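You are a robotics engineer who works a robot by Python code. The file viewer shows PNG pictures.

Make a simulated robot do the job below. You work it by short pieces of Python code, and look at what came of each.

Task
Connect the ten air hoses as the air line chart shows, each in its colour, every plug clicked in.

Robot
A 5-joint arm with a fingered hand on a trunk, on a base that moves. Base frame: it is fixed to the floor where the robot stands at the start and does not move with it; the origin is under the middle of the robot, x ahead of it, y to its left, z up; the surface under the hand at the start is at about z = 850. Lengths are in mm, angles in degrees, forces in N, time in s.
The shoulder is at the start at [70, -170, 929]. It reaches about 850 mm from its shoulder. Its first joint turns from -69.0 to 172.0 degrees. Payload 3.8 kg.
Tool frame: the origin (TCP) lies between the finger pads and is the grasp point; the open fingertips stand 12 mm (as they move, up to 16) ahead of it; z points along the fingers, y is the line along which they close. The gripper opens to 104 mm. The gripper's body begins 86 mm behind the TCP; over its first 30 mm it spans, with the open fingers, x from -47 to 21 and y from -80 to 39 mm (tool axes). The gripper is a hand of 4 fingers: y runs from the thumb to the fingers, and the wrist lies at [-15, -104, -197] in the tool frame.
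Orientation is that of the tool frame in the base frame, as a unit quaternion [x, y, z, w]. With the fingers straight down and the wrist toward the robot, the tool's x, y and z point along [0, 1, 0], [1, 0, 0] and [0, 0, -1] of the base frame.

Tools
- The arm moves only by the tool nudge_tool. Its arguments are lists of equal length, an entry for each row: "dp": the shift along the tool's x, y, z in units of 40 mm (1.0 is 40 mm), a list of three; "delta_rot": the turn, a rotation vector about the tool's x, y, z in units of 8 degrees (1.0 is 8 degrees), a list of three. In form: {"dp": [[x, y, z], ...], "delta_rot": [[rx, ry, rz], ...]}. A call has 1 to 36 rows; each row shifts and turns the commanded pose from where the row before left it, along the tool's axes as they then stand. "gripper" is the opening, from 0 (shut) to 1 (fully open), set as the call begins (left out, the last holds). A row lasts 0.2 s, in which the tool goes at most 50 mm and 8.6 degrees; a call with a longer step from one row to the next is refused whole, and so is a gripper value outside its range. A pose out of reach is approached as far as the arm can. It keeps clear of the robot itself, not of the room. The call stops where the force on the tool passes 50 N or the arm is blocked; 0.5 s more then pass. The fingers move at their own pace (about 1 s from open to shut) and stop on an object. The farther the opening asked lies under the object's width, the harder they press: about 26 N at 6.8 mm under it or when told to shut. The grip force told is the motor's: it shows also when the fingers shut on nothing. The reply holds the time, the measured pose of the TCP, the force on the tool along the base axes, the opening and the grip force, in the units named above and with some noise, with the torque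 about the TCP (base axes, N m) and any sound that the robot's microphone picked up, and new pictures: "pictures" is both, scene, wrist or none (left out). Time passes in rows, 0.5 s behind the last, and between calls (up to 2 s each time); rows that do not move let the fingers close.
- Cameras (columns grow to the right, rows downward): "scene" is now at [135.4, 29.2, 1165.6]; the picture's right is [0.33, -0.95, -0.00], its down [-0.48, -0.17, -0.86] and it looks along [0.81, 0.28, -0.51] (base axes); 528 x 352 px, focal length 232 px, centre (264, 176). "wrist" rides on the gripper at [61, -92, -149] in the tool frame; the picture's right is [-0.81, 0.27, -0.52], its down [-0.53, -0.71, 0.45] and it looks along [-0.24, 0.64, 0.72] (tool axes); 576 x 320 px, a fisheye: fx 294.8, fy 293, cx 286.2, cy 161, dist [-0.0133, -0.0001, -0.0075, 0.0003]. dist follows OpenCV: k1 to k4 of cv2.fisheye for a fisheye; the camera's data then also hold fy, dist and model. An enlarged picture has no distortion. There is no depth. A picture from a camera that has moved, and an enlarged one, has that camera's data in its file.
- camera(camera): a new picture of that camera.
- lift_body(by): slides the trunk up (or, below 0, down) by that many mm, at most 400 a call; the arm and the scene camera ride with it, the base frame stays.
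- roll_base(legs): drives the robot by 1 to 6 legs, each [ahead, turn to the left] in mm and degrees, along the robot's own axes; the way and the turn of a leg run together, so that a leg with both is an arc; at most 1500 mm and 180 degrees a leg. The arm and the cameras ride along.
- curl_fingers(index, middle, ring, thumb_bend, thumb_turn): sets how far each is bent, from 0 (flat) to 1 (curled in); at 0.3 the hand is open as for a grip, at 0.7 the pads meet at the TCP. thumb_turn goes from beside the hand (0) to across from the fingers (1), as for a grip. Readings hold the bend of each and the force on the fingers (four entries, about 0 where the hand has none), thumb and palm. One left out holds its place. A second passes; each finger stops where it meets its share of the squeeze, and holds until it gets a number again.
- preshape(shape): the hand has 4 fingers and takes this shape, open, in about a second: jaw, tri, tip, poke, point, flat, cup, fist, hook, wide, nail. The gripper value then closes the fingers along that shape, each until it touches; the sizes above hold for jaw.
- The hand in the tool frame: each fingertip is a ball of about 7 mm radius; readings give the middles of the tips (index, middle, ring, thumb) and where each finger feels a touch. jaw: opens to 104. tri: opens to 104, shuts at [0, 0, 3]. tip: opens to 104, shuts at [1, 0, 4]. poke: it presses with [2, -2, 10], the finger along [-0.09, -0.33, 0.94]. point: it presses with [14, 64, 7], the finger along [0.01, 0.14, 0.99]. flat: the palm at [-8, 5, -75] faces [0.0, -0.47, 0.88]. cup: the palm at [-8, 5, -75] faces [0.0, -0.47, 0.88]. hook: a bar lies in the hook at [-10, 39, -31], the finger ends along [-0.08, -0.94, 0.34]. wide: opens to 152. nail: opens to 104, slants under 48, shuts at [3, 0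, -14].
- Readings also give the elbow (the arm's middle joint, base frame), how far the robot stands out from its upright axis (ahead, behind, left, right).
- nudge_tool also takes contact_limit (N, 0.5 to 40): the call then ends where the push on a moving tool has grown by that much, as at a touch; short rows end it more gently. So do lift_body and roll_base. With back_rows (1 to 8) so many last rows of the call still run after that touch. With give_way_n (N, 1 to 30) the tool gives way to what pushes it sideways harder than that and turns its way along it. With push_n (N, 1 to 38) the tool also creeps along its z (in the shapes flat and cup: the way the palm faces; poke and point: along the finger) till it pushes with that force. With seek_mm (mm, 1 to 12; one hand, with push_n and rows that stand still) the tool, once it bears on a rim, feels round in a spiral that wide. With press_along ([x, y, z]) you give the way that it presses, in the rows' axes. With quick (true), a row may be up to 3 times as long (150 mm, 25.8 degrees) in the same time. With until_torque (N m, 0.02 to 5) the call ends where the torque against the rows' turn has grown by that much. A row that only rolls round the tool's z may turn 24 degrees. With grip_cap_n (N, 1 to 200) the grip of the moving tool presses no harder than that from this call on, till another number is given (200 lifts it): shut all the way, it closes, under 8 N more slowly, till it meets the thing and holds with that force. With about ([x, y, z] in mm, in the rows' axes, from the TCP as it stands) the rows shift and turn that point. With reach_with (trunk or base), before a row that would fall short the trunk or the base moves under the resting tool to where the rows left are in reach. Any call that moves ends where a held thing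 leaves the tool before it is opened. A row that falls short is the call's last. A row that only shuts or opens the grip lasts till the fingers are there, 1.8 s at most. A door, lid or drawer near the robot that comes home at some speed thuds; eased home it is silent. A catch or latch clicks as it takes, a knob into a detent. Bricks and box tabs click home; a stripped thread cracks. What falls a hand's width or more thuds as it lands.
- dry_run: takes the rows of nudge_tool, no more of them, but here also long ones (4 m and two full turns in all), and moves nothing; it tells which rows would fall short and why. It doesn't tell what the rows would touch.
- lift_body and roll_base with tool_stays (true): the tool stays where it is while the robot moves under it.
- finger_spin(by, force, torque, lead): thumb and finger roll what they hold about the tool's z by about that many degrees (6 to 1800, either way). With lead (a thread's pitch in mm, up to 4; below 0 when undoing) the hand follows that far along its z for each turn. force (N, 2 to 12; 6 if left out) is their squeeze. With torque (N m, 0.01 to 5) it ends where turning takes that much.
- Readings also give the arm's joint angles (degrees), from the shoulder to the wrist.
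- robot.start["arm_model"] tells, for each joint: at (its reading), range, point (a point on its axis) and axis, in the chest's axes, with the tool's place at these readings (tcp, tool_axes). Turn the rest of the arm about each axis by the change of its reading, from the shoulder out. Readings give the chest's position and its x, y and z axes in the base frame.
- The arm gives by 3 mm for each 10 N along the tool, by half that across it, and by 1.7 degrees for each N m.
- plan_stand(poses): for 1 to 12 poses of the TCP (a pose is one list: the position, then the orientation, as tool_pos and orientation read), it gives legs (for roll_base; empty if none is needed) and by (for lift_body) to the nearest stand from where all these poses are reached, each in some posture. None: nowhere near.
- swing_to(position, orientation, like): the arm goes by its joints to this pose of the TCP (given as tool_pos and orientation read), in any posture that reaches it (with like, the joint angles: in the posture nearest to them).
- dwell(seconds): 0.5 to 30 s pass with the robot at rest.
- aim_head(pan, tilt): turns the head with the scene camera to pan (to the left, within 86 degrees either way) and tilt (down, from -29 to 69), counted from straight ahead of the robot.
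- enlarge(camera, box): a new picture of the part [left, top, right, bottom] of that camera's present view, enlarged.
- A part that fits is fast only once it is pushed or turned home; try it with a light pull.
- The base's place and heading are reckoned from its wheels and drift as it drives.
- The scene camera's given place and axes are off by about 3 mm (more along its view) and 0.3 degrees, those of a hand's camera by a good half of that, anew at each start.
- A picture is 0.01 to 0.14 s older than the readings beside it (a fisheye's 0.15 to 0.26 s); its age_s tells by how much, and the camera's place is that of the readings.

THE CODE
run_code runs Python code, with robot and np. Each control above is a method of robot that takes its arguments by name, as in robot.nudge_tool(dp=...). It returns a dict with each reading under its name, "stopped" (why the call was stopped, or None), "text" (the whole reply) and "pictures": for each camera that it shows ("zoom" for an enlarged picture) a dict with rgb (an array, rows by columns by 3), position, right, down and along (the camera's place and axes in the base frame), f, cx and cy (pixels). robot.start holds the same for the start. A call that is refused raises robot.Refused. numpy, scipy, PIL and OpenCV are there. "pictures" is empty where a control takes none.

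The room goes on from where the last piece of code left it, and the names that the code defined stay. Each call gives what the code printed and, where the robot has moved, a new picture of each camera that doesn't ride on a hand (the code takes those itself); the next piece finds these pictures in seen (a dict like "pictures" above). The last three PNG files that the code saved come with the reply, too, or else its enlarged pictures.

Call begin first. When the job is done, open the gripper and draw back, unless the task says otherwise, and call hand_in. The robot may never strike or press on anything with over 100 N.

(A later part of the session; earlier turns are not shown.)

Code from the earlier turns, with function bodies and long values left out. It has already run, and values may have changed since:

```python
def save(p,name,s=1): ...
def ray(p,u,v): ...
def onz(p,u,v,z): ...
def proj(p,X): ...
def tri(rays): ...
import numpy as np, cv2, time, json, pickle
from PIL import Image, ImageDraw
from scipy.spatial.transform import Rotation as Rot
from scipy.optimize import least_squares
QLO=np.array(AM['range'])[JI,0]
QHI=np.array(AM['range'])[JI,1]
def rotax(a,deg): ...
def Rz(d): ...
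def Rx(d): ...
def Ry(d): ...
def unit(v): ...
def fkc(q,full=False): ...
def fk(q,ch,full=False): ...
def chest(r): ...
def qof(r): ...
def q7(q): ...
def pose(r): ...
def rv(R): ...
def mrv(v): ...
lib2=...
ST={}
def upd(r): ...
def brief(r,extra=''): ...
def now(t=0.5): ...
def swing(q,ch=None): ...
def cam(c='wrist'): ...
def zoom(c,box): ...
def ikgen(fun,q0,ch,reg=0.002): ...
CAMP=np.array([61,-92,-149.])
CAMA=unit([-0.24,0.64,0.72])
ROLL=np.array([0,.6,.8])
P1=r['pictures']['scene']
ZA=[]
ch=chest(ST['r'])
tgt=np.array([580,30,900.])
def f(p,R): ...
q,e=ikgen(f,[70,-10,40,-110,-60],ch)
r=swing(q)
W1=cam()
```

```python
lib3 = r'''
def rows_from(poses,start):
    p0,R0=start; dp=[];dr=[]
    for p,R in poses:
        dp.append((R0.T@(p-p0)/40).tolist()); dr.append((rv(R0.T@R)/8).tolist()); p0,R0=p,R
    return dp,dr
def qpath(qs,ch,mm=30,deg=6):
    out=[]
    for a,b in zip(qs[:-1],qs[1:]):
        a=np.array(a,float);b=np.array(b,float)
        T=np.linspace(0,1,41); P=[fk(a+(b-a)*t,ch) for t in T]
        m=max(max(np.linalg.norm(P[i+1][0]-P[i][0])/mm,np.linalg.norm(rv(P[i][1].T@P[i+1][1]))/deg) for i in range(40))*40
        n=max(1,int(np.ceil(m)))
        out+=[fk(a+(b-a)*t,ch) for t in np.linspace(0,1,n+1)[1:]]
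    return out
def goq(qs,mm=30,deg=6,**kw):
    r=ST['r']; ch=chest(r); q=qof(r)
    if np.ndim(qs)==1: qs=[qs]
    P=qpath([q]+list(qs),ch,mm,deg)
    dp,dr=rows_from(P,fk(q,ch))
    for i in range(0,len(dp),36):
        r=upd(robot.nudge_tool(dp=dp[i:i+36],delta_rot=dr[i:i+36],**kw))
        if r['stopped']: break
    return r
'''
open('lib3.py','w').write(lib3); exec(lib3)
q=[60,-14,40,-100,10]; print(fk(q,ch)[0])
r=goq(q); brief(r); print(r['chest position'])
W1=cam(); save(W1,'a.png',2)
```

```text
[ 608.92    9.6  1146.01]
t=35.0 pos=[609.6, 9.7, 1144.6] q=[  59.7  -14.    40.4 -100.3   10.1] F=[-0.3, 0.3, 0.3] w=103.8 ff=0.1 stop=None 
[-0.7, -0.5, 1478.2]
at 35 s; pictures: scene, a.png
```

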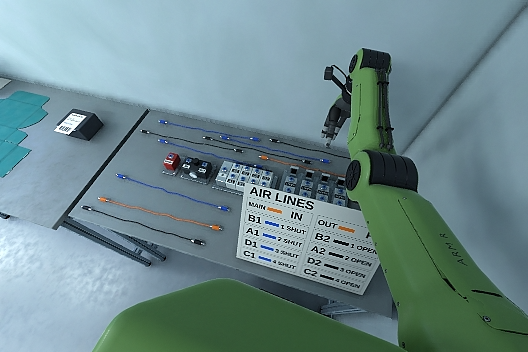

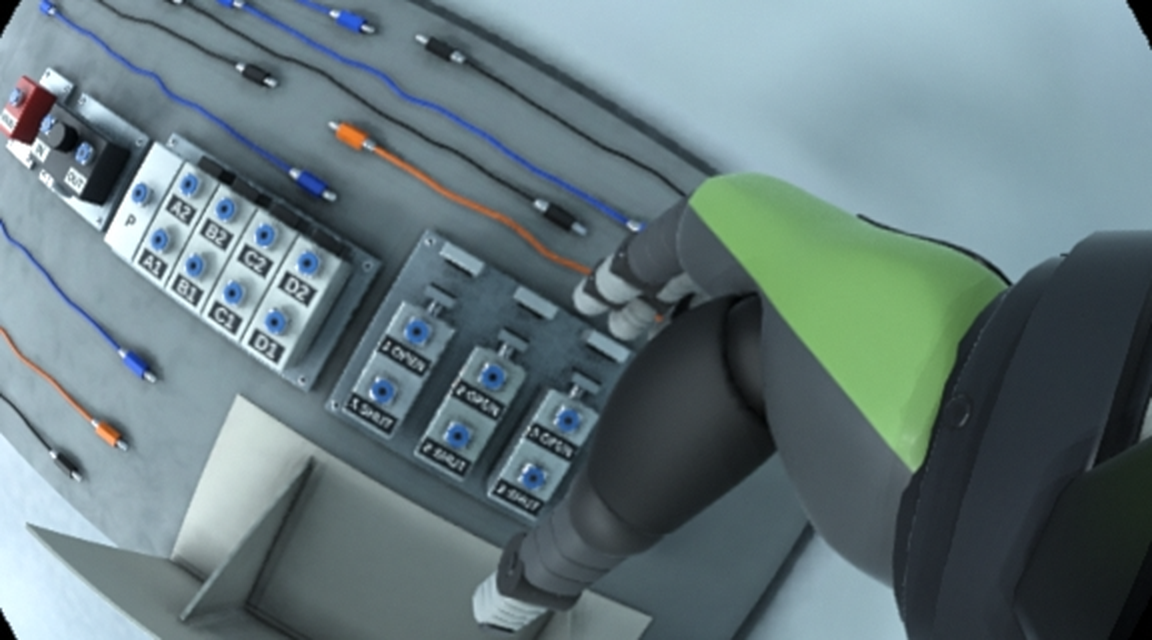

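```python
lib4 = r'''
def ring(p,uv,rad):
    """centre of the blue socket ring near uv; rad = expected ring radius in px. returns (u,v,quality)"""
    im=p['rgb'].astype(np.float32); H,W=im.shape[:2]
    u,v=uv; R=int(rad*2.6)+2
    x0,y0=max(0,int(u)-R),max(0,int(v)-R); x1,y1=min(W,int(u)+R),min(H,int(v)+R)
    if x1-x0<6 or y1-y0<6: return None
    s=im[y0:y1,x0:x1]; S=4
    s=cv2.resize(s,None,fx=S,fy=S,interpolation=cv2.INTER_CUBIC)
    sat=(s[...,2]-s[...,0])/(s[...,2]+8); gb=s[...,1]/(s[...,2]+1)
    m=((sat>0.5)&(gb>0.5)&(s[...,2]>70)).astype(np.uint8)
    cs,h=cv2.findContours(m,cv2.RETR_CCOMP,cv2.CHAIN_APPROX_NONE)
    best=None
    for i,c in enumerate(cs):
        if h[0][i][3]<0 or len(c)<20: continue
        (cx,cy),(a,b),an=cv2.fitEllipse(c)
        if not (0.45*rad<max(a,b)/2/S<0.8*rad): continue
        fit=abs(cv2.contourArea(c)/(np.pi*a*b/4)-1)
        cu,cv_=x0+(cx+0.5)/S-0.5,y0+(cy+0.5)/S-0.5
        d=np.hypot(cu-u,cv_-v)
        if fit<0.08 and (best is None or d<best[3]): best=(cu,cv_,max(a,b)/2/S,d)
    return best
def zoomat(c,pic,X,k=6):
    u,v=proj(pic,X); H,W=pic['rgb'].shape[:2]; w,h=W/k/2,H/k/2
    u=np.clip(u,w,W-w); v=np.clip(v,h,H-h)
    return zoom(c,[u-w,v-h,u+w,v+h])
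def mark(p,pts,s=2,col=(255,0,0),uv=False,im=None):
    if im is None: im=Image.fromarray(p['rgb']).resize((int(p['rgb'].shape[1]*s),int(p['rgb'].shape[0]*s)),Image.LANCZOS)
    d=ImageDraw.Draw(im)
    for X in pts:
        u,v=((np.array(X[:2]) if uv else proj(p,X))+0.5)*s-0.5
        d.line([u-4,v,u+4,v],fill=col); d.line([u,v-4,u,v+4],fill=col)
    return im
'''
open('lib4.py','w').write(lib4); exec(lib4)
hp={'MAIN':(0,309,361),'IN':(0,520,415),'OUT':(0,713,464),'P':(1,157,325),'A2':(1,307,286),'B2':(1,427,314),'C2':(1,548,344),'D2':(1,672,373),
'A1':(1,254,408),'B1':(1,377,438),'C1':(1,501,470),'D1':(1,628,502),'1O':(2,103,293),'2O':(2,296,341),'3O':(2,494,390),'4O':(2,698,439),'1S':(2,67,426),'2S':(2,266,476),'3S':(2,470,527),'4S':(2,679,580)}
wp={'MAIN':(15,97),'IN':(46,124),'OUT':(83,153),'P':(140,193),'A2':(189,184),'B2':(225,208),'C2':(265,234),'D2':(309,262),'A1':(158,239),'B1':(194,264),'C1':(233,292),'D1':(274,321),'1O':(416,331),'2O':(492,376),'3O':(568,419),'1S':(381,390),'2S':(457,435),'3S':(533,476)}
S={}
for n,(i,u,v) in hp.items():
    b=ring(ZA[i],(u/2,v/2),12.5)
    if n in wp:
        X,e=tri([ray(ZA[i],*(b[:2] if b else (u/2,v/2))),ray(W1,wp[n][0]/2,wp[n][1]/2)])
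        S[n]=X; print(n,np.round(b,1) if b else None,X,np.round(e,1))
zs=[zoomat('wrist',W1,S[n],4) for n in ('B1','1O')]
save(zs[0],'a.png',1.5); save(zs[1],'b.png',1.5); print({k:v for k,v in zs[0].items() if k!='rgb'})
```

```text
MAIN [154.  180.6   6.2   0.6] [526.64 584.69 905.54] [0.7 0.7]
IN [260.6 207.3   6.3   0.7] [531.25 503.68 908.41] [0.4 0.4]
OUT [356.2 231.3   6.2   0.8] [536.23 433.81 907.19] [0.1 0.1]
P [ 78.2 161.8   6.2   0.7] [544.05 347.67 906.86] [0. 0.]
A2 [153.2 141.7   6.1   1.3] [575.56 307.41 907.86] [0.3 0.3]
B2 [213.1 156.5   6.1   0.6] [578.35 265.47 907.92] [0.5 0.5]
C2 [273.9 171.5   6.1   0.5] [581.24 223.47 907.62] [0.5 0.5]
D2 [335.5 186.6   6.2   0.5] [584.2  181.19 907.14] [0.3 0.3]
A1 [126.9 203.    6.3   1. ] [525.26 304.4  908.46] [0.8 0.8]
B1 [188.4 218.6   6.3   0.4] [528.6  262.66 907.34] [0.8 0.8]
C1 [250.6 234.4   6.4   0.6] [531.09 220.31 907.55] [0.6 0.6]
D1 [313.8 250.5   6.4   0.6] [533.26 178.3  908.7 ] [1. 1.]
1O [ 51.4 146.1   6.3   0.4] [588.99  84.81 909.57] [1. 1.]
2O [148.5 170.    6.5   0.7] [593.2   21.86 909.08] [1.2 1.2]
3O [247.7 194.4   6.6   0.9] [597.7  -41.39 908.23] [1.1 1.1]
1S [ 33.5 212.    6.5   1. ] [539.12  81.99 909.16] [1.5 1.5]
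2S [133.3 237.3   6.6   0.8] [543.16  18.7  908.95] [1.3 1.3]
3S [235.3 263.2   6.8   0.4] [547.83 -44.52 907.64] [1.3 1.3]
{'position': array([ 626.1,   48.9, 1327.7]), 'right': array([ 0.56, -0.81,  0.14]), 'down': array([-0.82, -0.57,  0.01]), 'along': array([ 0.07, -0.12, -0.99]), 'f': 656.0, 'cx': 851.2, 'cy': 382.2, 'age_s': 0.163}
at 35 s; pictures: a.png, b.png
```

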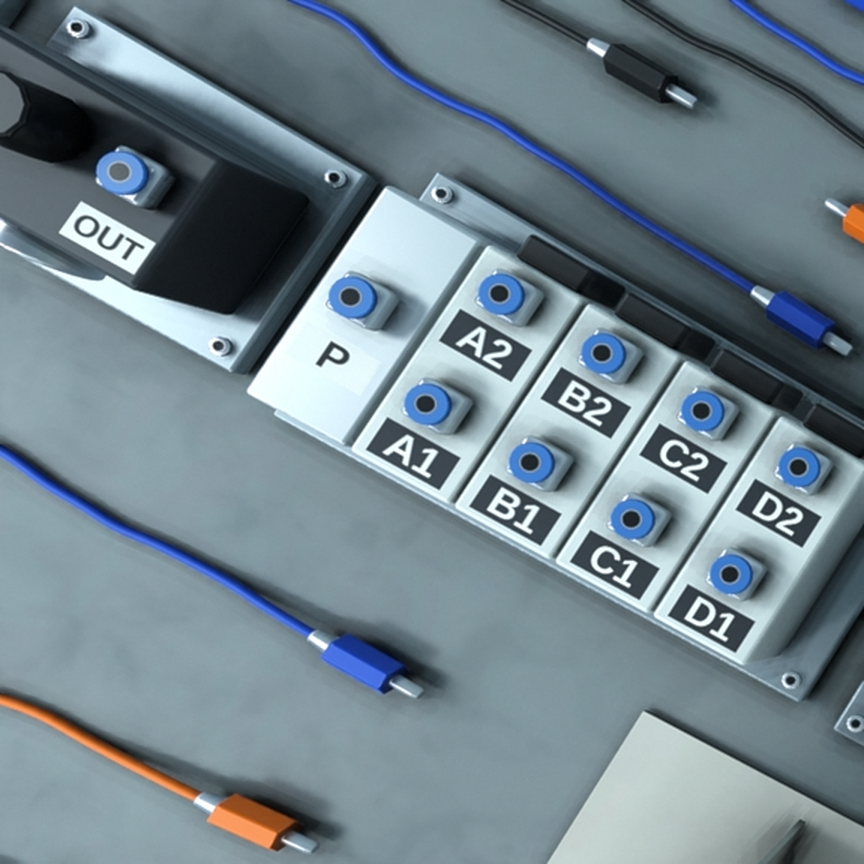

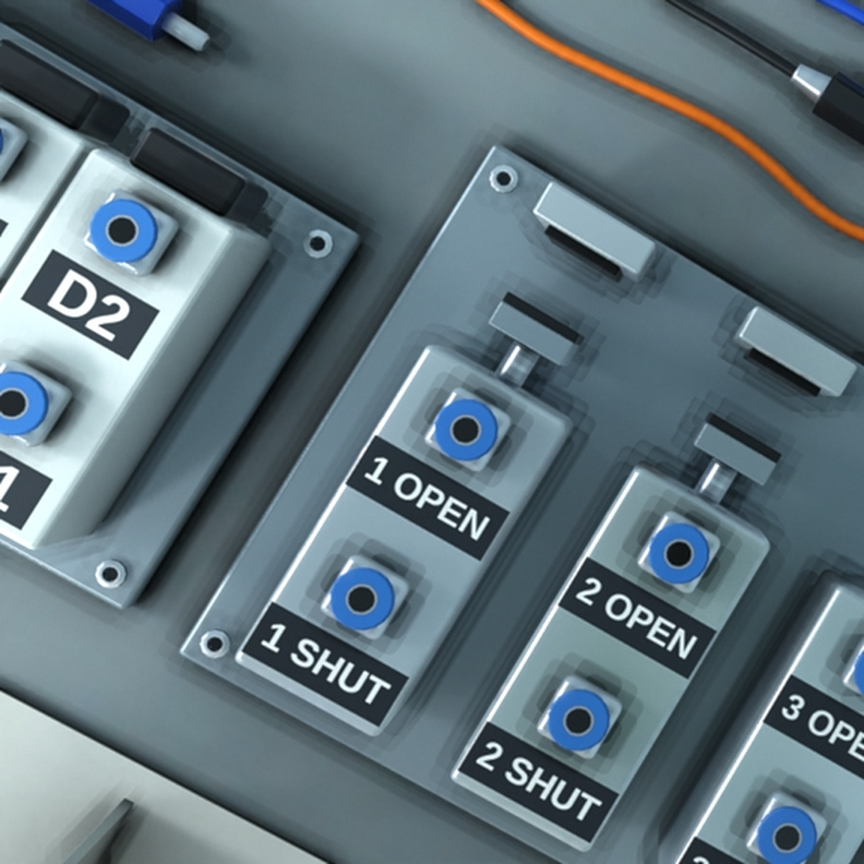

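```python
import scipy.optimize as so
# triangulate plug points: head zoom ZA[1] (2x coords) and wrist zoom zs[0] (1.5x coords)
def T2(pa,ua,sa,pb,ub,sb):
    X,e=tri([ray(pa,(ua[0]+.5)/sa-.5,(ua[1]+.5)/sa-.5),ray(pb,(ub[0]+.5)/sb-.5,(ub[1]+.5)/sb-.5)]); return X,round(e[0],1)
a=T2(ZA[1],(398,123),2,zs[0],(694,102),1.5); b=T2(ZA[1],(272,97),2,zs[0],(590,43),1.5); print(a,b,np.linalg.norm(a[0]-b[0]))
a=T2(ZA[1],(642,319),2,zs[0],(848,349),1.5); b=T2(ZA[1],(513,286),2,zs[0],(754,290),1.5); print(a,b,np.linalg.norm(a[0]-b[0]))
print('screws',T2(ZA[1],(30,527),2,zs[0],(0,0),1.5),T2(ZA[1],(770,427),2,zs[1],(317,243),1.5),T2(ZA[1],(896,350),2,zs[1],(503,178),1.5))
print('stop1',T2(ZA[2],(94,139),2,zs[1],(549,183),1.5),T2(ZA[2],(190,157),2,zs[1],(655,243),1.5))
print('knob',T2(ZA[0],(610,420),2,zs[0],(0,105),1.5))
print('chart top L',T2(ZA[1],(401,488),2,W1,(27,523),2))
print('stand',onz(W1,240/2,395/2,852),onz(W1,651/2,623/2,852),onz(W1,172/2,560/2,852))
print('gusset foot',onz(W1,314/2,457/2,853))
zp=zoomat('wrist',W1,[665,160,858],8); save(zp,'a.png',1.5)
zq=zoomat('wrist',W1,[690,235,858],8); save(zq,'b.png',1.5); print(zp['f'],zq['f'])
```

```text
(array([685.45, 324.79, 855.61]), 1.1) (array([680.45, 373.24, 855.48]), 0.6) 48.71137793864881
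(array([633.74, 210.04, 856.15]), 1.2) (array([631.77, 257.99, 855.27]), 0.9) 47.99058775540326
screws (array([523.28, 411.19, 910.29]), 75.2) (array([604.78, 152.28, 858.91]), 0.7) (array([649.99, 120.94, 858.77]), 0.7)
stop1 (array([653.93, 105.09, 897.17]), 0.1) (array([656.8 ,  72.89, 898.86]), 0.5)
knob (array([534.69, 469.14, 916.95]), 0.0)
chart top L (array([ 407.59,  188.4 , 1112.17]), 0.7)
stand [449.22 189.67 852.  ] [ 471.9  -230.34  852.  ] [259.45 176.66 852.  ]
gusset foot [444.99 105.67 853.  ]
2058.8 1821.2
at 35 s; pictures: a.png, b.png
```

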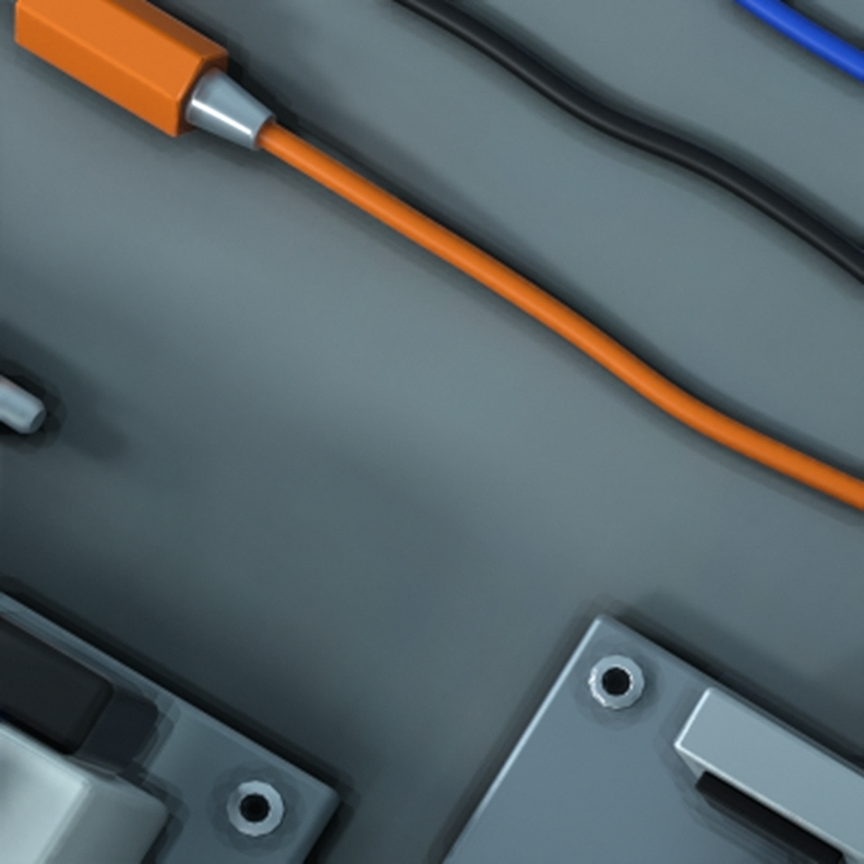

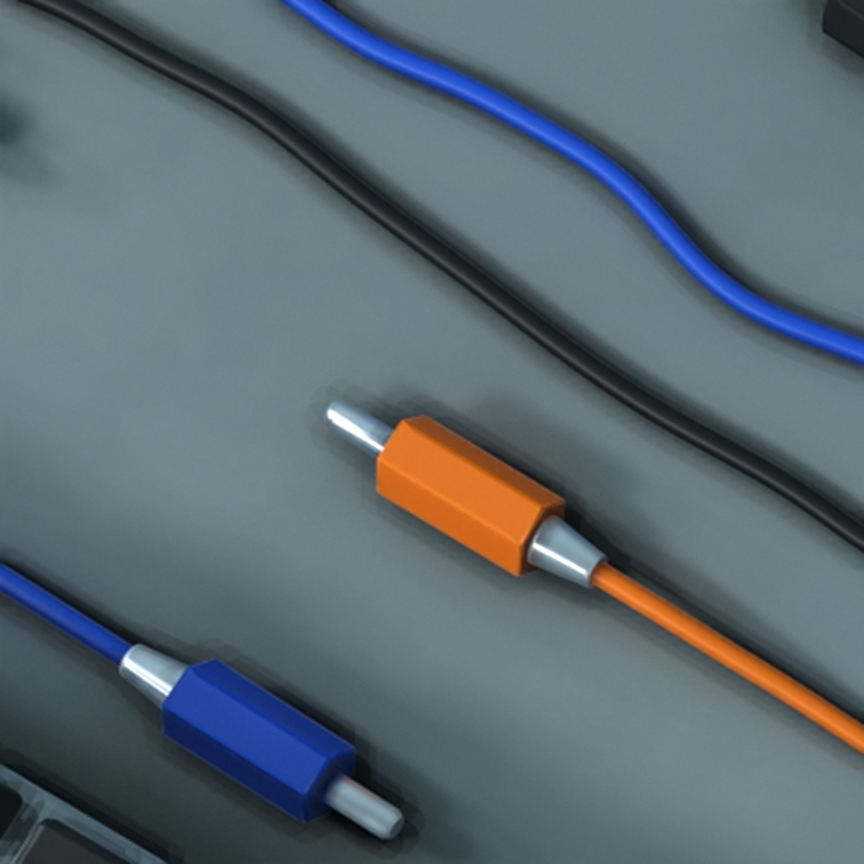

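```python
def Z15(p,u,v,z,s=1.5): return onz(p,(u+.5)/s-.5,(v+.5)/s-.5,z)
crop=zq['rgb'][240:420,200:420]; save(crop,'a.png',5)
for n,(u,v,z) in dict(tip=(331,410,856.5),cone=(598,574,856.5),t1=(401,421,863),t2=(548,502,863),s1=(377,488,856.5),s2=(519,574,856.5),s3=(423,417,856.5),s4=(563,503,856.5),btip=(397,827,856.5),bcone=(128,657,856.5)).items(): print(n,Z15(zq,u,v,z))
ims=[]
for sh in ['tip','tri','nail']:
    r=upd(robot.preshape(shape=sh)); print(sh,r['fingertips'],r['bend'],r['width'])
    r=upd(robot.nudge_tool(dp=[[0,0,0]]*5,delta_rot=[[0,0,0]]*5,gripper=0.14)); print(sh,r['fingertips'],r['bend'],r['width'],r['tool_pos'])
    w=cam(); p,R=pose(r)
    ims.append(np.hstack([zoomat('wrist',w,p,2.5)['rgb'][60:516],cv2.resize(zoomat('scene',cam('scene'),p-R[:,2]*50,4)['rgb'],(684,456))]))
save(np.vstack(ims),'b.png')
```

```text
tip [683.53 256.24 856.5 ]
cone [686.78 207.77 856.5 ]
t1 [687.82 243.88 863.  ]
t2 [690.86 218.42 863.  ]
s1 [677.39 243.4  856.5 ]
s2 [679.23 217.75 856.5 ]
s3 [691.31 244.26 856.5 ]
s4 [693.07 218.81 856.5 ]
btip [633.59 209.64 856.5 ]
bcone [631.7  258.43 856.5 ]
tip [[0.0, 58.3, 2.6], [-8.5, -4.3, -43.8], [-25.1, -6.9, -52.2], [-0.2, -59.0, 2.7]] [0.31, 0.9, 0.93, 0.3, 0.97] 97.6
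tip [[0.2, 13.7, 3.7], [-8.9, -2.8, -47.4], [-24.4, -7.4, -55.5], [0.0, -14.9, 4.0]] [0.64, 0.93, 0.95, 0.66, 1.0] 12.4 [609.5, 9.5, 1144.6]
tri [[7.9, 56.6, 3.1], [-7.4, 51.9, 3.4], [-24.4, -7.4, -55.5], [0.0, -58.6, 1.9]] [0.32, 0.36, 0.95, 0.33, 1.0] 93.4
tri [[8.2, 13.4, 4.0], [-9.0, 14.9, 3.7], [-24.4, -7.4, -55.5], [0.2, -14.5, 2.9]] [0.64, 0.64, 0.95, 0.65, 1.0] 14.1 [609.5, 9.5, 1144.6]
nail [[0.9, 58.0, 3.1], [-8.6, -4.6, -44.0], [-24.4, -7.4, -55.5], [-0.3, -57.7, 2.3]] [0.31, 0.91, 0.95, 0.33, 0.98] 99.2
nail [[2.6, 15.6, -13.6], [-10.0, -3.5, -47.3], [-24.4, -7.4, -55.5], [2.5, -14.3, -15.4]] [0.73, 0.93, 0.95, 0.5, 1.0] 14.7 [609.5, 9.5, 1144.6]
at 46 s; pictures: scene, a.png, b.png
```

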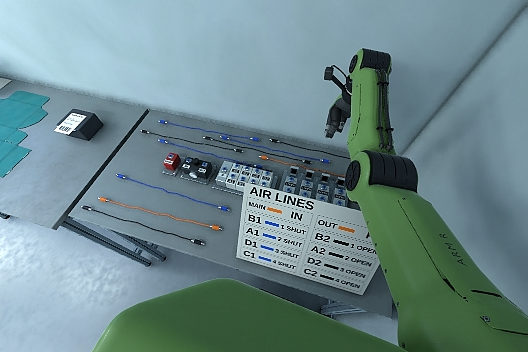

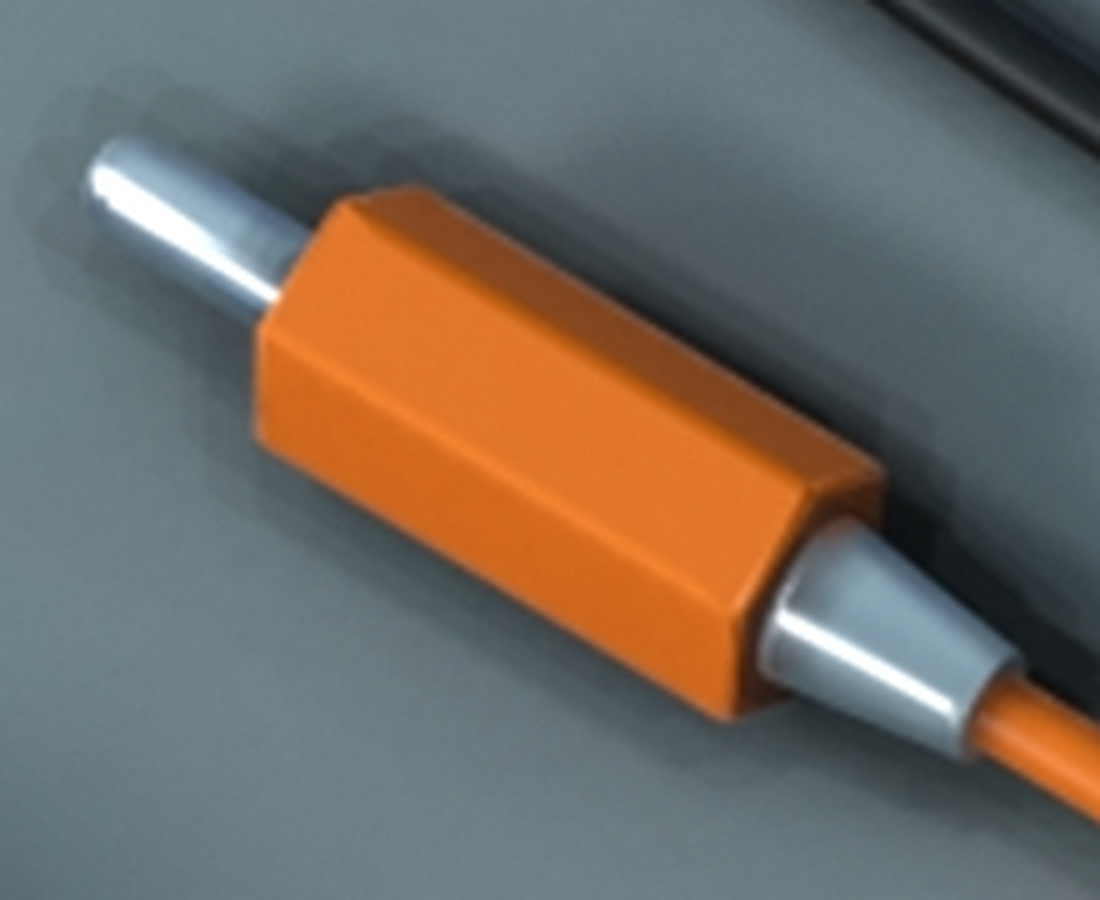

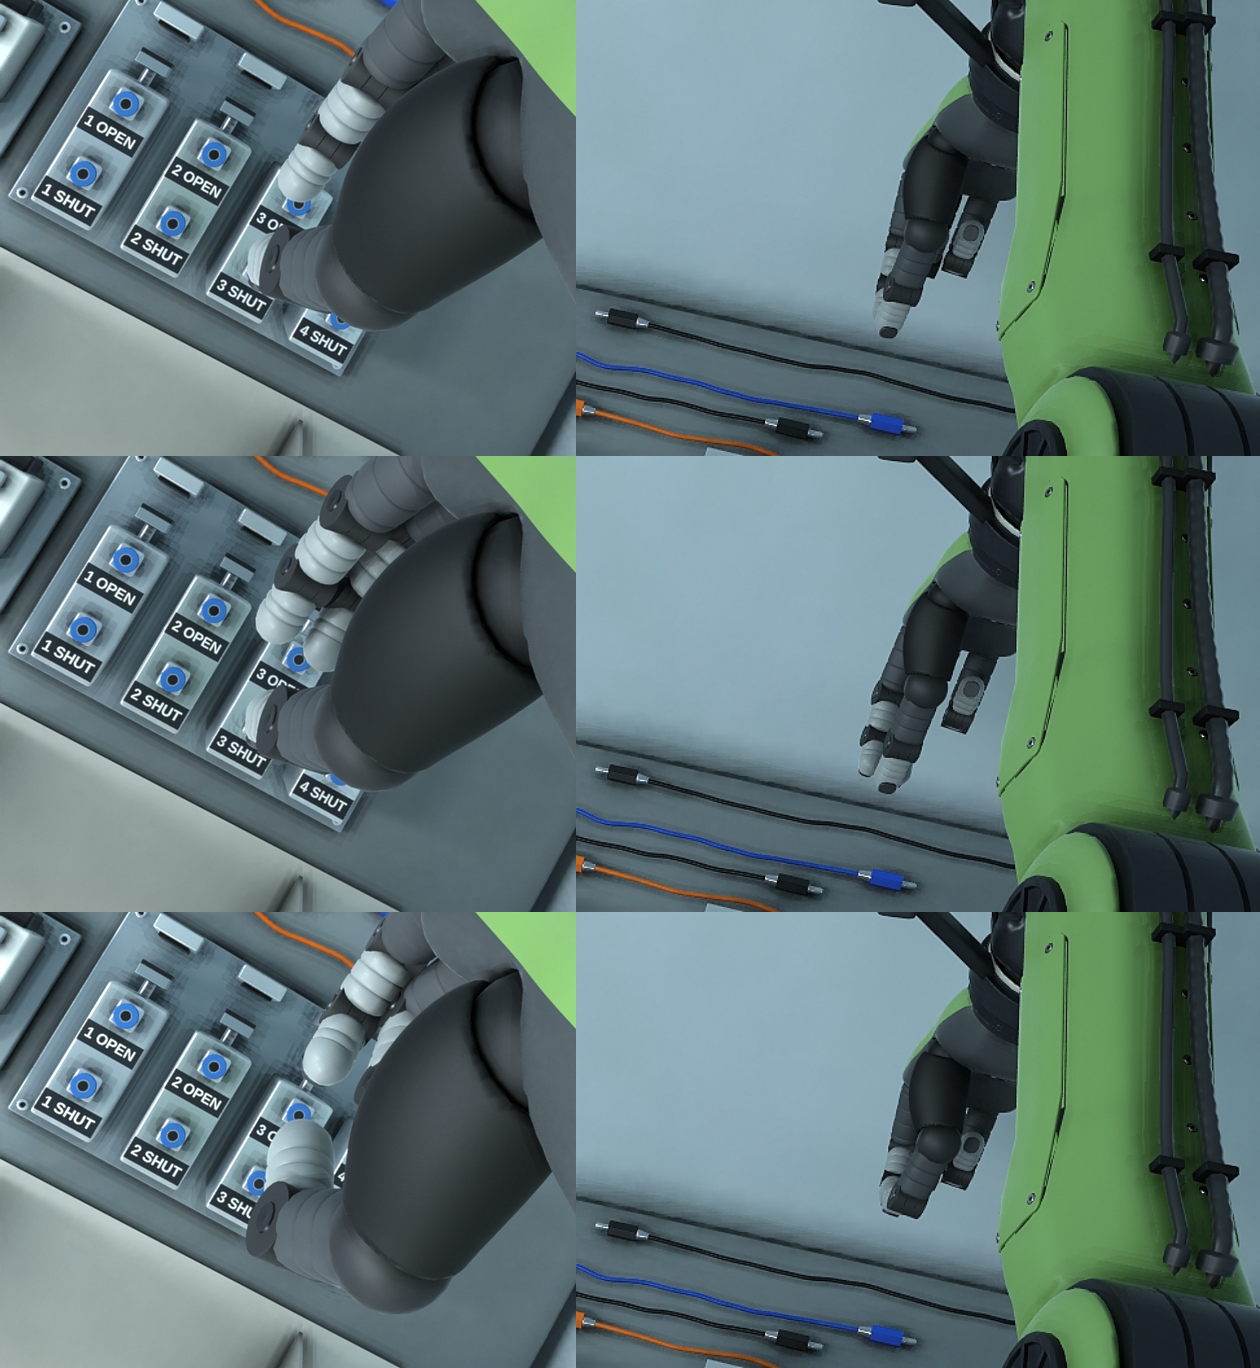

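```python
lib5 = r'''
TANG=3.9; TORG=np.array([525.3,304.4,0])
def b2t(X): return (np.array(X)-TORG)@Rz(TANG)
def t2b(X): return np.array(X)@Rz(TANG).T+TORG
def segseg(p,q,a,b):
    d1=q-p;d2=b-a;r=p-a;A=d1@d1;E=d2@d2;F=d2@r;c=d1@r;B=d1@d2;den=A*E-B*B
    s=np.clip((B*F-c*E)/den,0,1) if den>1e-9 else 0.
    t=(B*s+F)/E
    if t<0: t=0;s=np.clip(-c/A,0,1)
    elif t>1: t=1;s=np.clip((B-c)/A,0,1)
    return np.linalg.norm(p+d1*s-a-d2*t)
# spheres on the hand (tool frame), shape tip nearly shut
HS=np.array([[0,14,4,7.5],[0,-15,4,7.5],[0,24,-12,9],[0,34,-35,10],[2,36,-60,12],[0,-27,-12,10],[0,-40,-35,13],[0,-45,-65,20],[0,-45,-100,24],
 [-9,25,-22,9],[-25,22,-28,9],[-10,28,-50,12],[-28,25,-55,12],[-9,-3,-47,8],[-25,-7,-55,8],[3,15,-85,20],[-28,15,-85,19],[-27,-15,-105,20],[0,-15,-110,22],
 [-15,-48,-122,36],[-15,-71,-153,42],[61,-96,-153,22],[35,-85,-155,12]],float)
def spheres(q,ch):
    p,R,pts,axs=fk(q,ch,True)
    S_,E_,W_=pts[1],pts[2],pts[3]
    C=[p+HS[:,:3]@R.T]; r=[HS[:,3]]
    t=np.linspace(0,1,8)[:,None]
    C.append(E_+(W_-E_)*t); r.append(np.linspace(58,52,8))
    C.append(S_+(E_-S_)*t); r.append(np.full(8,65.))
    return np.vstack(C),np.concatenate(r)
def sdbox(P,lo,hi):
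    c=(np.array(lo)+hi)/2;h=(np.array(hi)-lo)/2;d=np.abs(P-c)-h
    return np.linalg.norm(np.maximum(d,0),axis=1)+np.minimum(d.max(1),0)
CH0=np.array([-283,0,852.]); CH1=np.array([-124,0,1114.]); CHD=unit(CH1-CH0); CHN=np.array([CHD[2],0,-CHD[0]]); CHL=np.linalg.norm(CH1-CH0)
def sdchart(P):
    L=np.stack([(P-CH0)@CHD,P[:,1],(P-CH0)@CHN],1)
    return np.minimum(sdbox(L,[0,-535,-2],[CHL,-106,5]),np.minimum(sdbox(P,[-200,-455,850],[-140,-185,990]),sdbox(P,[-200,-455,850],[-105,-185,915])))
def sdroom(P):
    return np.minimum(292-P[:,0],P[:,1]+630)
def sdtable(P): return sdbox(P,[-315,-625,820],[285,1700,850])
EQ=[([-32,252,850],[32,308,900]),([-32,110,850],[32,222,900]),([-2,149,850],[26,179,918]),([-32,-149,850],[76,64,900]),([-28,-435,850],[66,-200,900]),([60,-435,850],[122,-200,899])]
def sdeq(P): return np.min([sdbox(P,a,b) for a,b in EQ],0)
def chT(u,v,h,z): return np.array([u,v,z],float),Rz(h)
def paxis(th,s): return np.array([s*np.sin(np.radians(th)),0,np.cos(np.radians(th))])
PC=np.array([0,0,4.])
'''
open('lib5.py','w').write(lib5); exec(lib5)
for n in S: print(n,b2t(S[n]))
def search(tgt,th,s,umax=-545,n=25,seed=0):
    rng=np.random.default_rng(seed); pa=paxis(th,s); out=[]
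    lo=np.r_[QLO+4,-900,-300,-100,1000]; hi=np.r_[QHI-4,umax,900,100,1480]
    def parts(x):
        ch=chT(*x[5:]); p,R=fk(x[:5],ch); C,r=spheres(x[:5],ch)
        return np.r_[p+R@PC-tgt,200*(R@pa-[0,0,-1])],np.minimum(sdchart(C),sdroom(C))-r,R
    def f(x):
        e,c,R=parts(x); return np.r_[e,0.05*np.maximum(0,70-c)]
    for i in range(n):
        x0=np.r_[rng.uniform([0,-20,10,-100,-150],[90,80,100,60,150]),rng.uniform([-700,-300,-70,1200],[umax,400,70,1470])]
        s_=least_squares(f,x0,bounds=(lo,hi),x_scale=np.r_[[1]*5,8,8,1,8],max_nfev=60)
        e,c,R=parts(s_.x); rr=R@ROLL
        if np.linalg.norm(e)<3: out.append((round(c.min()),round(np.degrees(np.arctan2(rr[1],rr[0]))),s_.x.round()))
    out.sort(key=lambda a:-a[0]); return out
t0=time.time()
for tg in ([0,-412,921],[0,-223,921]):
  for th,s in [(35,-1),(55,1),(0,1)]:
    o=search(np.array(tg),th,s,n=10); print(tg,th,s)
    for a in o[:3]: print('   ',a)
print(time.time()-t0)
```

```text
MAIN [ 20.4  279.55 905.54]
IN [ 19.49 198.41 908.41]
OUT [ 19.71 128.37 907.19]
P [ 21.65  41.9  906.86]
A2 [ 50.35  -0.42 907.86]
B2 [ 50.27 -42.45 907.92]
C2 [ 50.31 -84.55 907.62]
D2 [  50.38 -126.93  907.14]
A1 [ -0.04  -0.   908.46]
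B1 [  0.45 -41.87 907.34]
C1 [  0.06 -84.29 907.55]
D1 [  -0.63 -126.35  908.7 ]
1O [  48.6  -223.42  909.57]
2O [  48.53 -286.5   909.08]
3O [  48.71 -349.91  908.23]
1S [  -1.34 -222.83  909.16]
2S [  -1.61 -286.25  908.95]
3S [  -1.25 -349.65  907.64]
[0, -412, 921] 35 -1
    (-38, -14, array([  38.,   31.,   21.,  -19.,   81., -815., -209.,   28., 1429.]))
    (-38, -12, array([ -62.,   71.,   42.,   -5., -167., -846., -221.,   74., 1339.]))
    (-38, -13, array([  32.,   11.,   35.,  -19.,   62., -687., -140.,    1., 1480.]))
[0, -412, 921] 55 1
    (55, -120, array([  28.,   41.,    6.,  -97.,   72., -545., -261.,   61., 1449.]))
    (55, -120, array([  28.,   41.,    6.,  -97.,   72., -545., -261.,   61., 1449.]))
    (55, -120, array([  28.,   41.,    6.,  -97.,   72., -545., -261.,   61., 1449.]))
[0, -412, 921] 0 1
    (70, -143, array([  45.,   36.,    6.,  -85.,  137., -565.,  -62.,   27., 1463.]))
    (70, -137, array([  43.,   35.,    6.,  -82.,  136., -576.,  -93.,   30., 1480.]))
    (70, -132, array([  39.,   40.,    6.,  -75.,  124., -545.,   12.,   26., 1480.]))
[0, -223, 921] 35 -1
    (70, -141, array([  40.,   71.,   21., -107.,  155., -545.,  380.,   33., 1166.]))
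    (70, -140, array([  39.,   71.,   24., -108.,  154., -545.,  385.,   32., 1161.]))
    (69, -138, array([  38.,   68.,   21., -103.,  155., -545.,  386.,   32., 1195.]))
[0, -223, 921] 55 1
    (70, -121, array([  24.,   46.,    6.,  -91.,   65., -545.,   50.,   55., 1432.]))
    (70, -71, array([  32.,   72.,    8.,  -33.,   -2., -621.,  491.,   33., 1192.]))
    (70, -123, array([  25.,   47.,    6.,  -93.,   64., -545.,   61.,   54., 1420.]))
[0, -223, 921] 0 1
    (70, -139, array([  45.,   31.,    6.,  -86.,  142., -589.,   27.,   32., 1480.]))
    (70, -135, array([  41.,   37.,    6.,  -79.,  131., -566.,  141.,   29., 1480.]))
    (70, -133, array([  39.,   39.,    6.,  -76.,  126., -552.,  184.,   27., 1480.]))
24.691892623901367
at 46 s; pictures: none, as the robot has not moved
```

```python
ch=chest(ST['r'])
for q in ([85,-5,50,-60,0],[100,0,70,40,0],[100,0,90,105,0]): print(fk(q,ch)[0])
r=goq([[90,-5,45,-80,0],[100,0,70,40,0],[100,0,90,108,0]],mm=45,deg=8); brief(r); print(r['stands out'])
w1=cam(); 
r=goq([[100,0,90,108,-90]],mm=45,deg=8); w2=cam()
save(np.vstack([w1['rgb'],w2['rgb']]),'a.png',1.8); print(w1['position'],w1['along'],w1['right'])
```

```text
[ 830.96  -89.09 1566.84]
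[ 397.29 -154.91 2049.01]
[ 163.69 -154.95 1789.72]
t=54.4 pos=[214.6, -154.5, 1927.0] q=[99.8 -0.1 81.4 77.5  0.2] F=[-0.1, 0.4, 0.2] w=14.7 ff=0.0 stop=None 
[477.0, 272.0, 309.0, 309.0]
[ 381.3  -94.  1877.2] [-0.96 -0.24  0.11] [ 0.14 -0.81 -0.57]
at 57 s; pictures: scene, a.png
```

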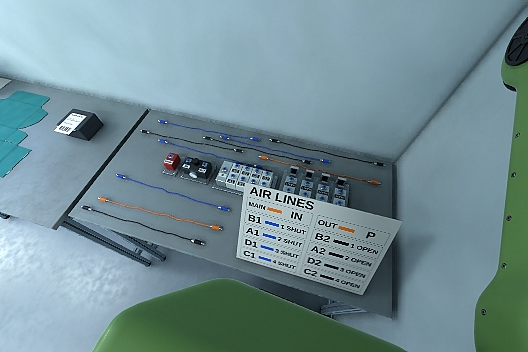

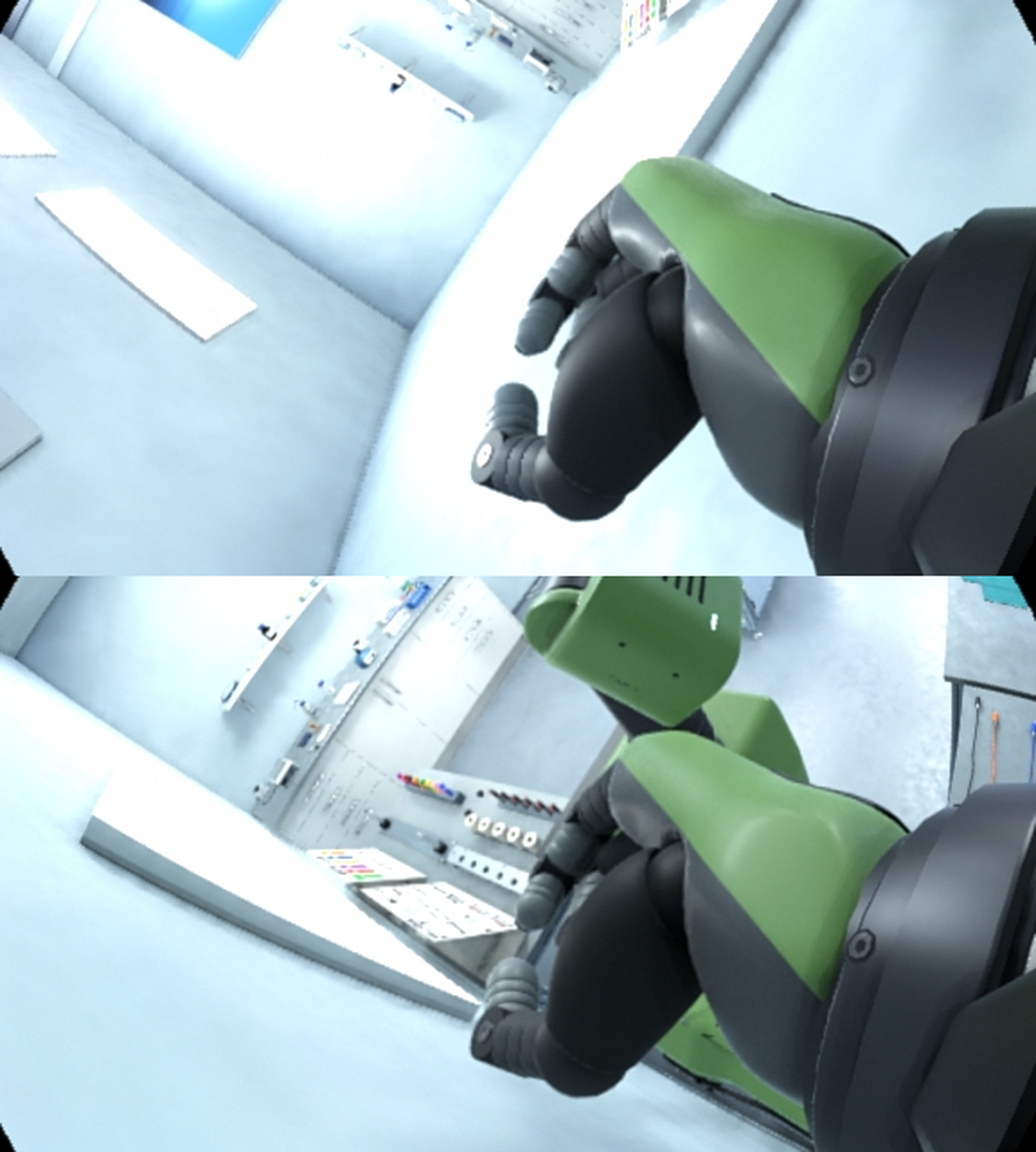

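```python
print(r['text'])
print(w2['position'],w2['along'],w2['right'])
for uv in [(620,215),(400,195),(570,295),(590,235)]:
    print(uv,onz(w2,uv[0]/1.8,uv[1]/1.8,850))
save(zoom('wrist',[200,40,400,240]),'a.png',1.5)
```

```text
time_s: 57.5
tool_pos: [180.6, -205.5, 1759.0]
orientation: [-0.164, 0.815, -0.27, -0.486]
force: [-0.5, 0.1, -0.4]
ft_torque: [0.03, 0.04, 0.02]
width: 14.7
finger_force: 0.2
shape: nail
bend: [0.73, 0.93, 0.95, 0.5, 1.0]
finger forces: [0.0, 0.0, 0.0, 0.1, 0.0, 0.1]
fingertips: [[2.6, 15.6, -13.6], [-10.0, -3.5, -47.3], [-24.4, -7.4, -55.5], [2.5, -14.3, -15.4]]
joint angles: [100.1, 0.2, 0.0, 89.6, 0.0, 108.6, -90.3]
elbow: [397.7, -171.7, 1568.2]
joints allow a turn about the tool's z of: [0.0, -10.0]
trunk travel left (down, up): [-931.0, 9.0]
robot x, y, heading: [2.6, 2.1, -0.3]
stands out: [458.0, 272.0, 309.0, 309.0]
chest position: [-0.9, -0.5, 1478.2]
chest axes: [[1.0, 0.0, 0.0], [0.0, 1.0, 0.0001], [0.0, -0.0001, 1.0]]
head pan, tilt: [20.1, 58.0]
[ 304.7 -191.4 1897.4] [-0.74  0.08 -0.67] [ 0.6   0.53 -0.59]
(620, 215) [-644.98  256.95  850.  ]
(400, 195) [-1820.29    79.85   850.  ]
(570, 295) [-647.57   -8.36  850.  ]
(590, 235) [-702.83  172.06  850.  ]
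at 57 s; pictures: a.png
```

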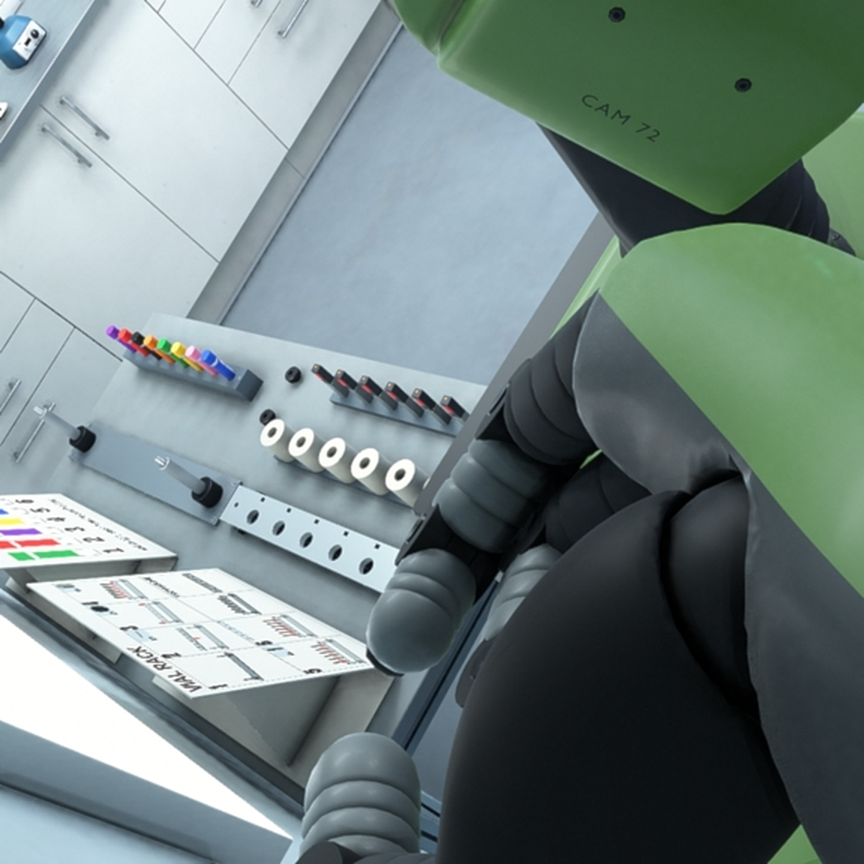

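```python
zb=zoom('wrist',[200,40,400,240])
for uv in [(380,735),(400,680),(480,385),(160,315)]: print(uv,Z15(zb,*uv,850),Z15(zb,*uv,750))
r=goq([[100,0,90,108,-150]],mm=45,deg=6); brief(r); w3=cam()
r=goq([[95,15,95,108,-40]],mm=45,deg=6); brief(r); w4=cam()
save(np.vstack([w3['rgb'],w4['rgb']]),'a.png',1.8)
```

```text
(380, 735) [-626.75 -278.27  850.  ] [-715.68 -286.56  750.  ]
(400, 680) [-646.53 -209.37  850.  ] [-737.35 -211.09  750.  ]
(480, 385) [-808.26  185.81  850.  ] [-914.52  221.82  750.  ]
(160, 315) [-1669.33   124.12   850.  ] [-1857.8    154.25   750.  ]
t=59.8 pos=[194.7, -200.1, 1725.8] q=[ 100.    -0.1   89.9  108.  -149.9] F=[-0.3, -0.9, 0.4] w=14.7 ff=0.0 stop=None 
t=64.2 pos=[165.7, -213.6, 1751.7] q=[ 95.1  15.1  94.9 107.9 -40. ] F=[0.4, 0.0, -0.4] w=14.7 ff=0.0 stop=None
at 64 s; pictures: scene, a.png
```

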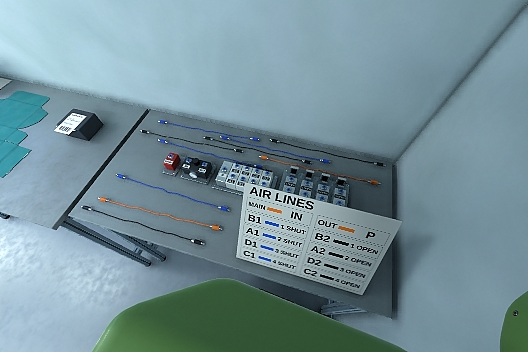

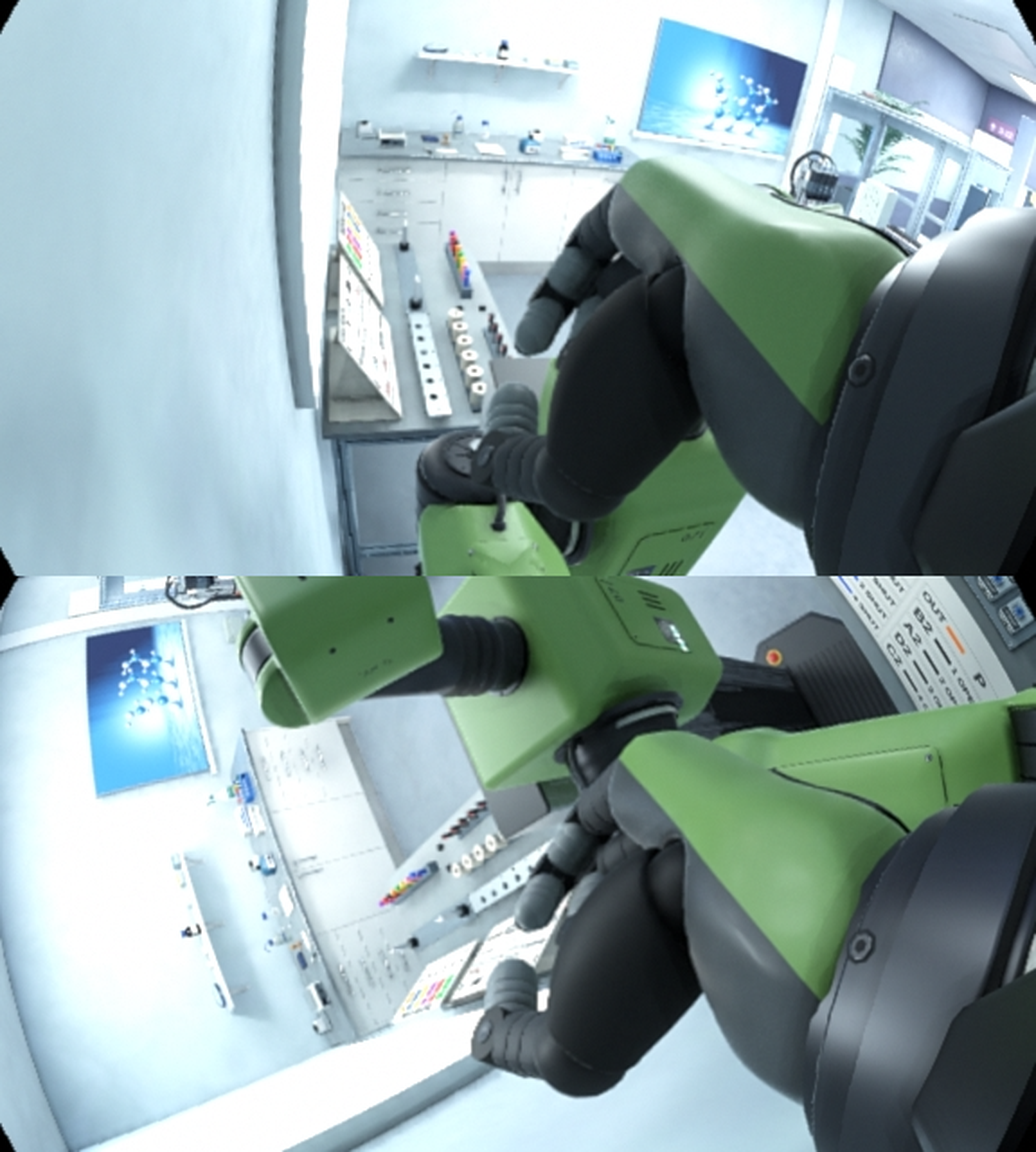

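```python
r=goq([[85,25,95,112,-10]],mm=45,deg=6); brief(r); w5=cam()
r=goq([[80,5,100,112,-35]],mm=45,deg=6); brief(r); w6=cam()
z5=zoomat('wrist',w6,[0,0,700],2.2)
save(np.vstack([w5['rgb'],w6['rgb']]),'a.png',1.5); save(z5,'b.png',1.5); print(w5['position'],w6['position'])
```

```text
t=66.5 pos=[214.4, -191.2, 1717.2] q=[ 85.2  24.2  94.6 112.5 -10.2] F=[-0.2, 0.2, -0.1] w=14.7 ff=0.0 stop=stopped in row 7: the arm was blocked (forearm on something outside); the commanded pose is now the measured one 
t=68.3 pos=[218.9, -186.9, 1683.2] q=[ 79.7   5.2 100.6 111.5 -34.9] F=[-0.1, -0.7, -0.2] w=14.7 ff=0.1 stop=None 
[ 389.6 -198.5 1778.1] [ 376.4 -141.1 1768.5]
at 68 s; hardest press of base, trunk or arm so far: 42 N; pictures: scene, a.png, b.png
```

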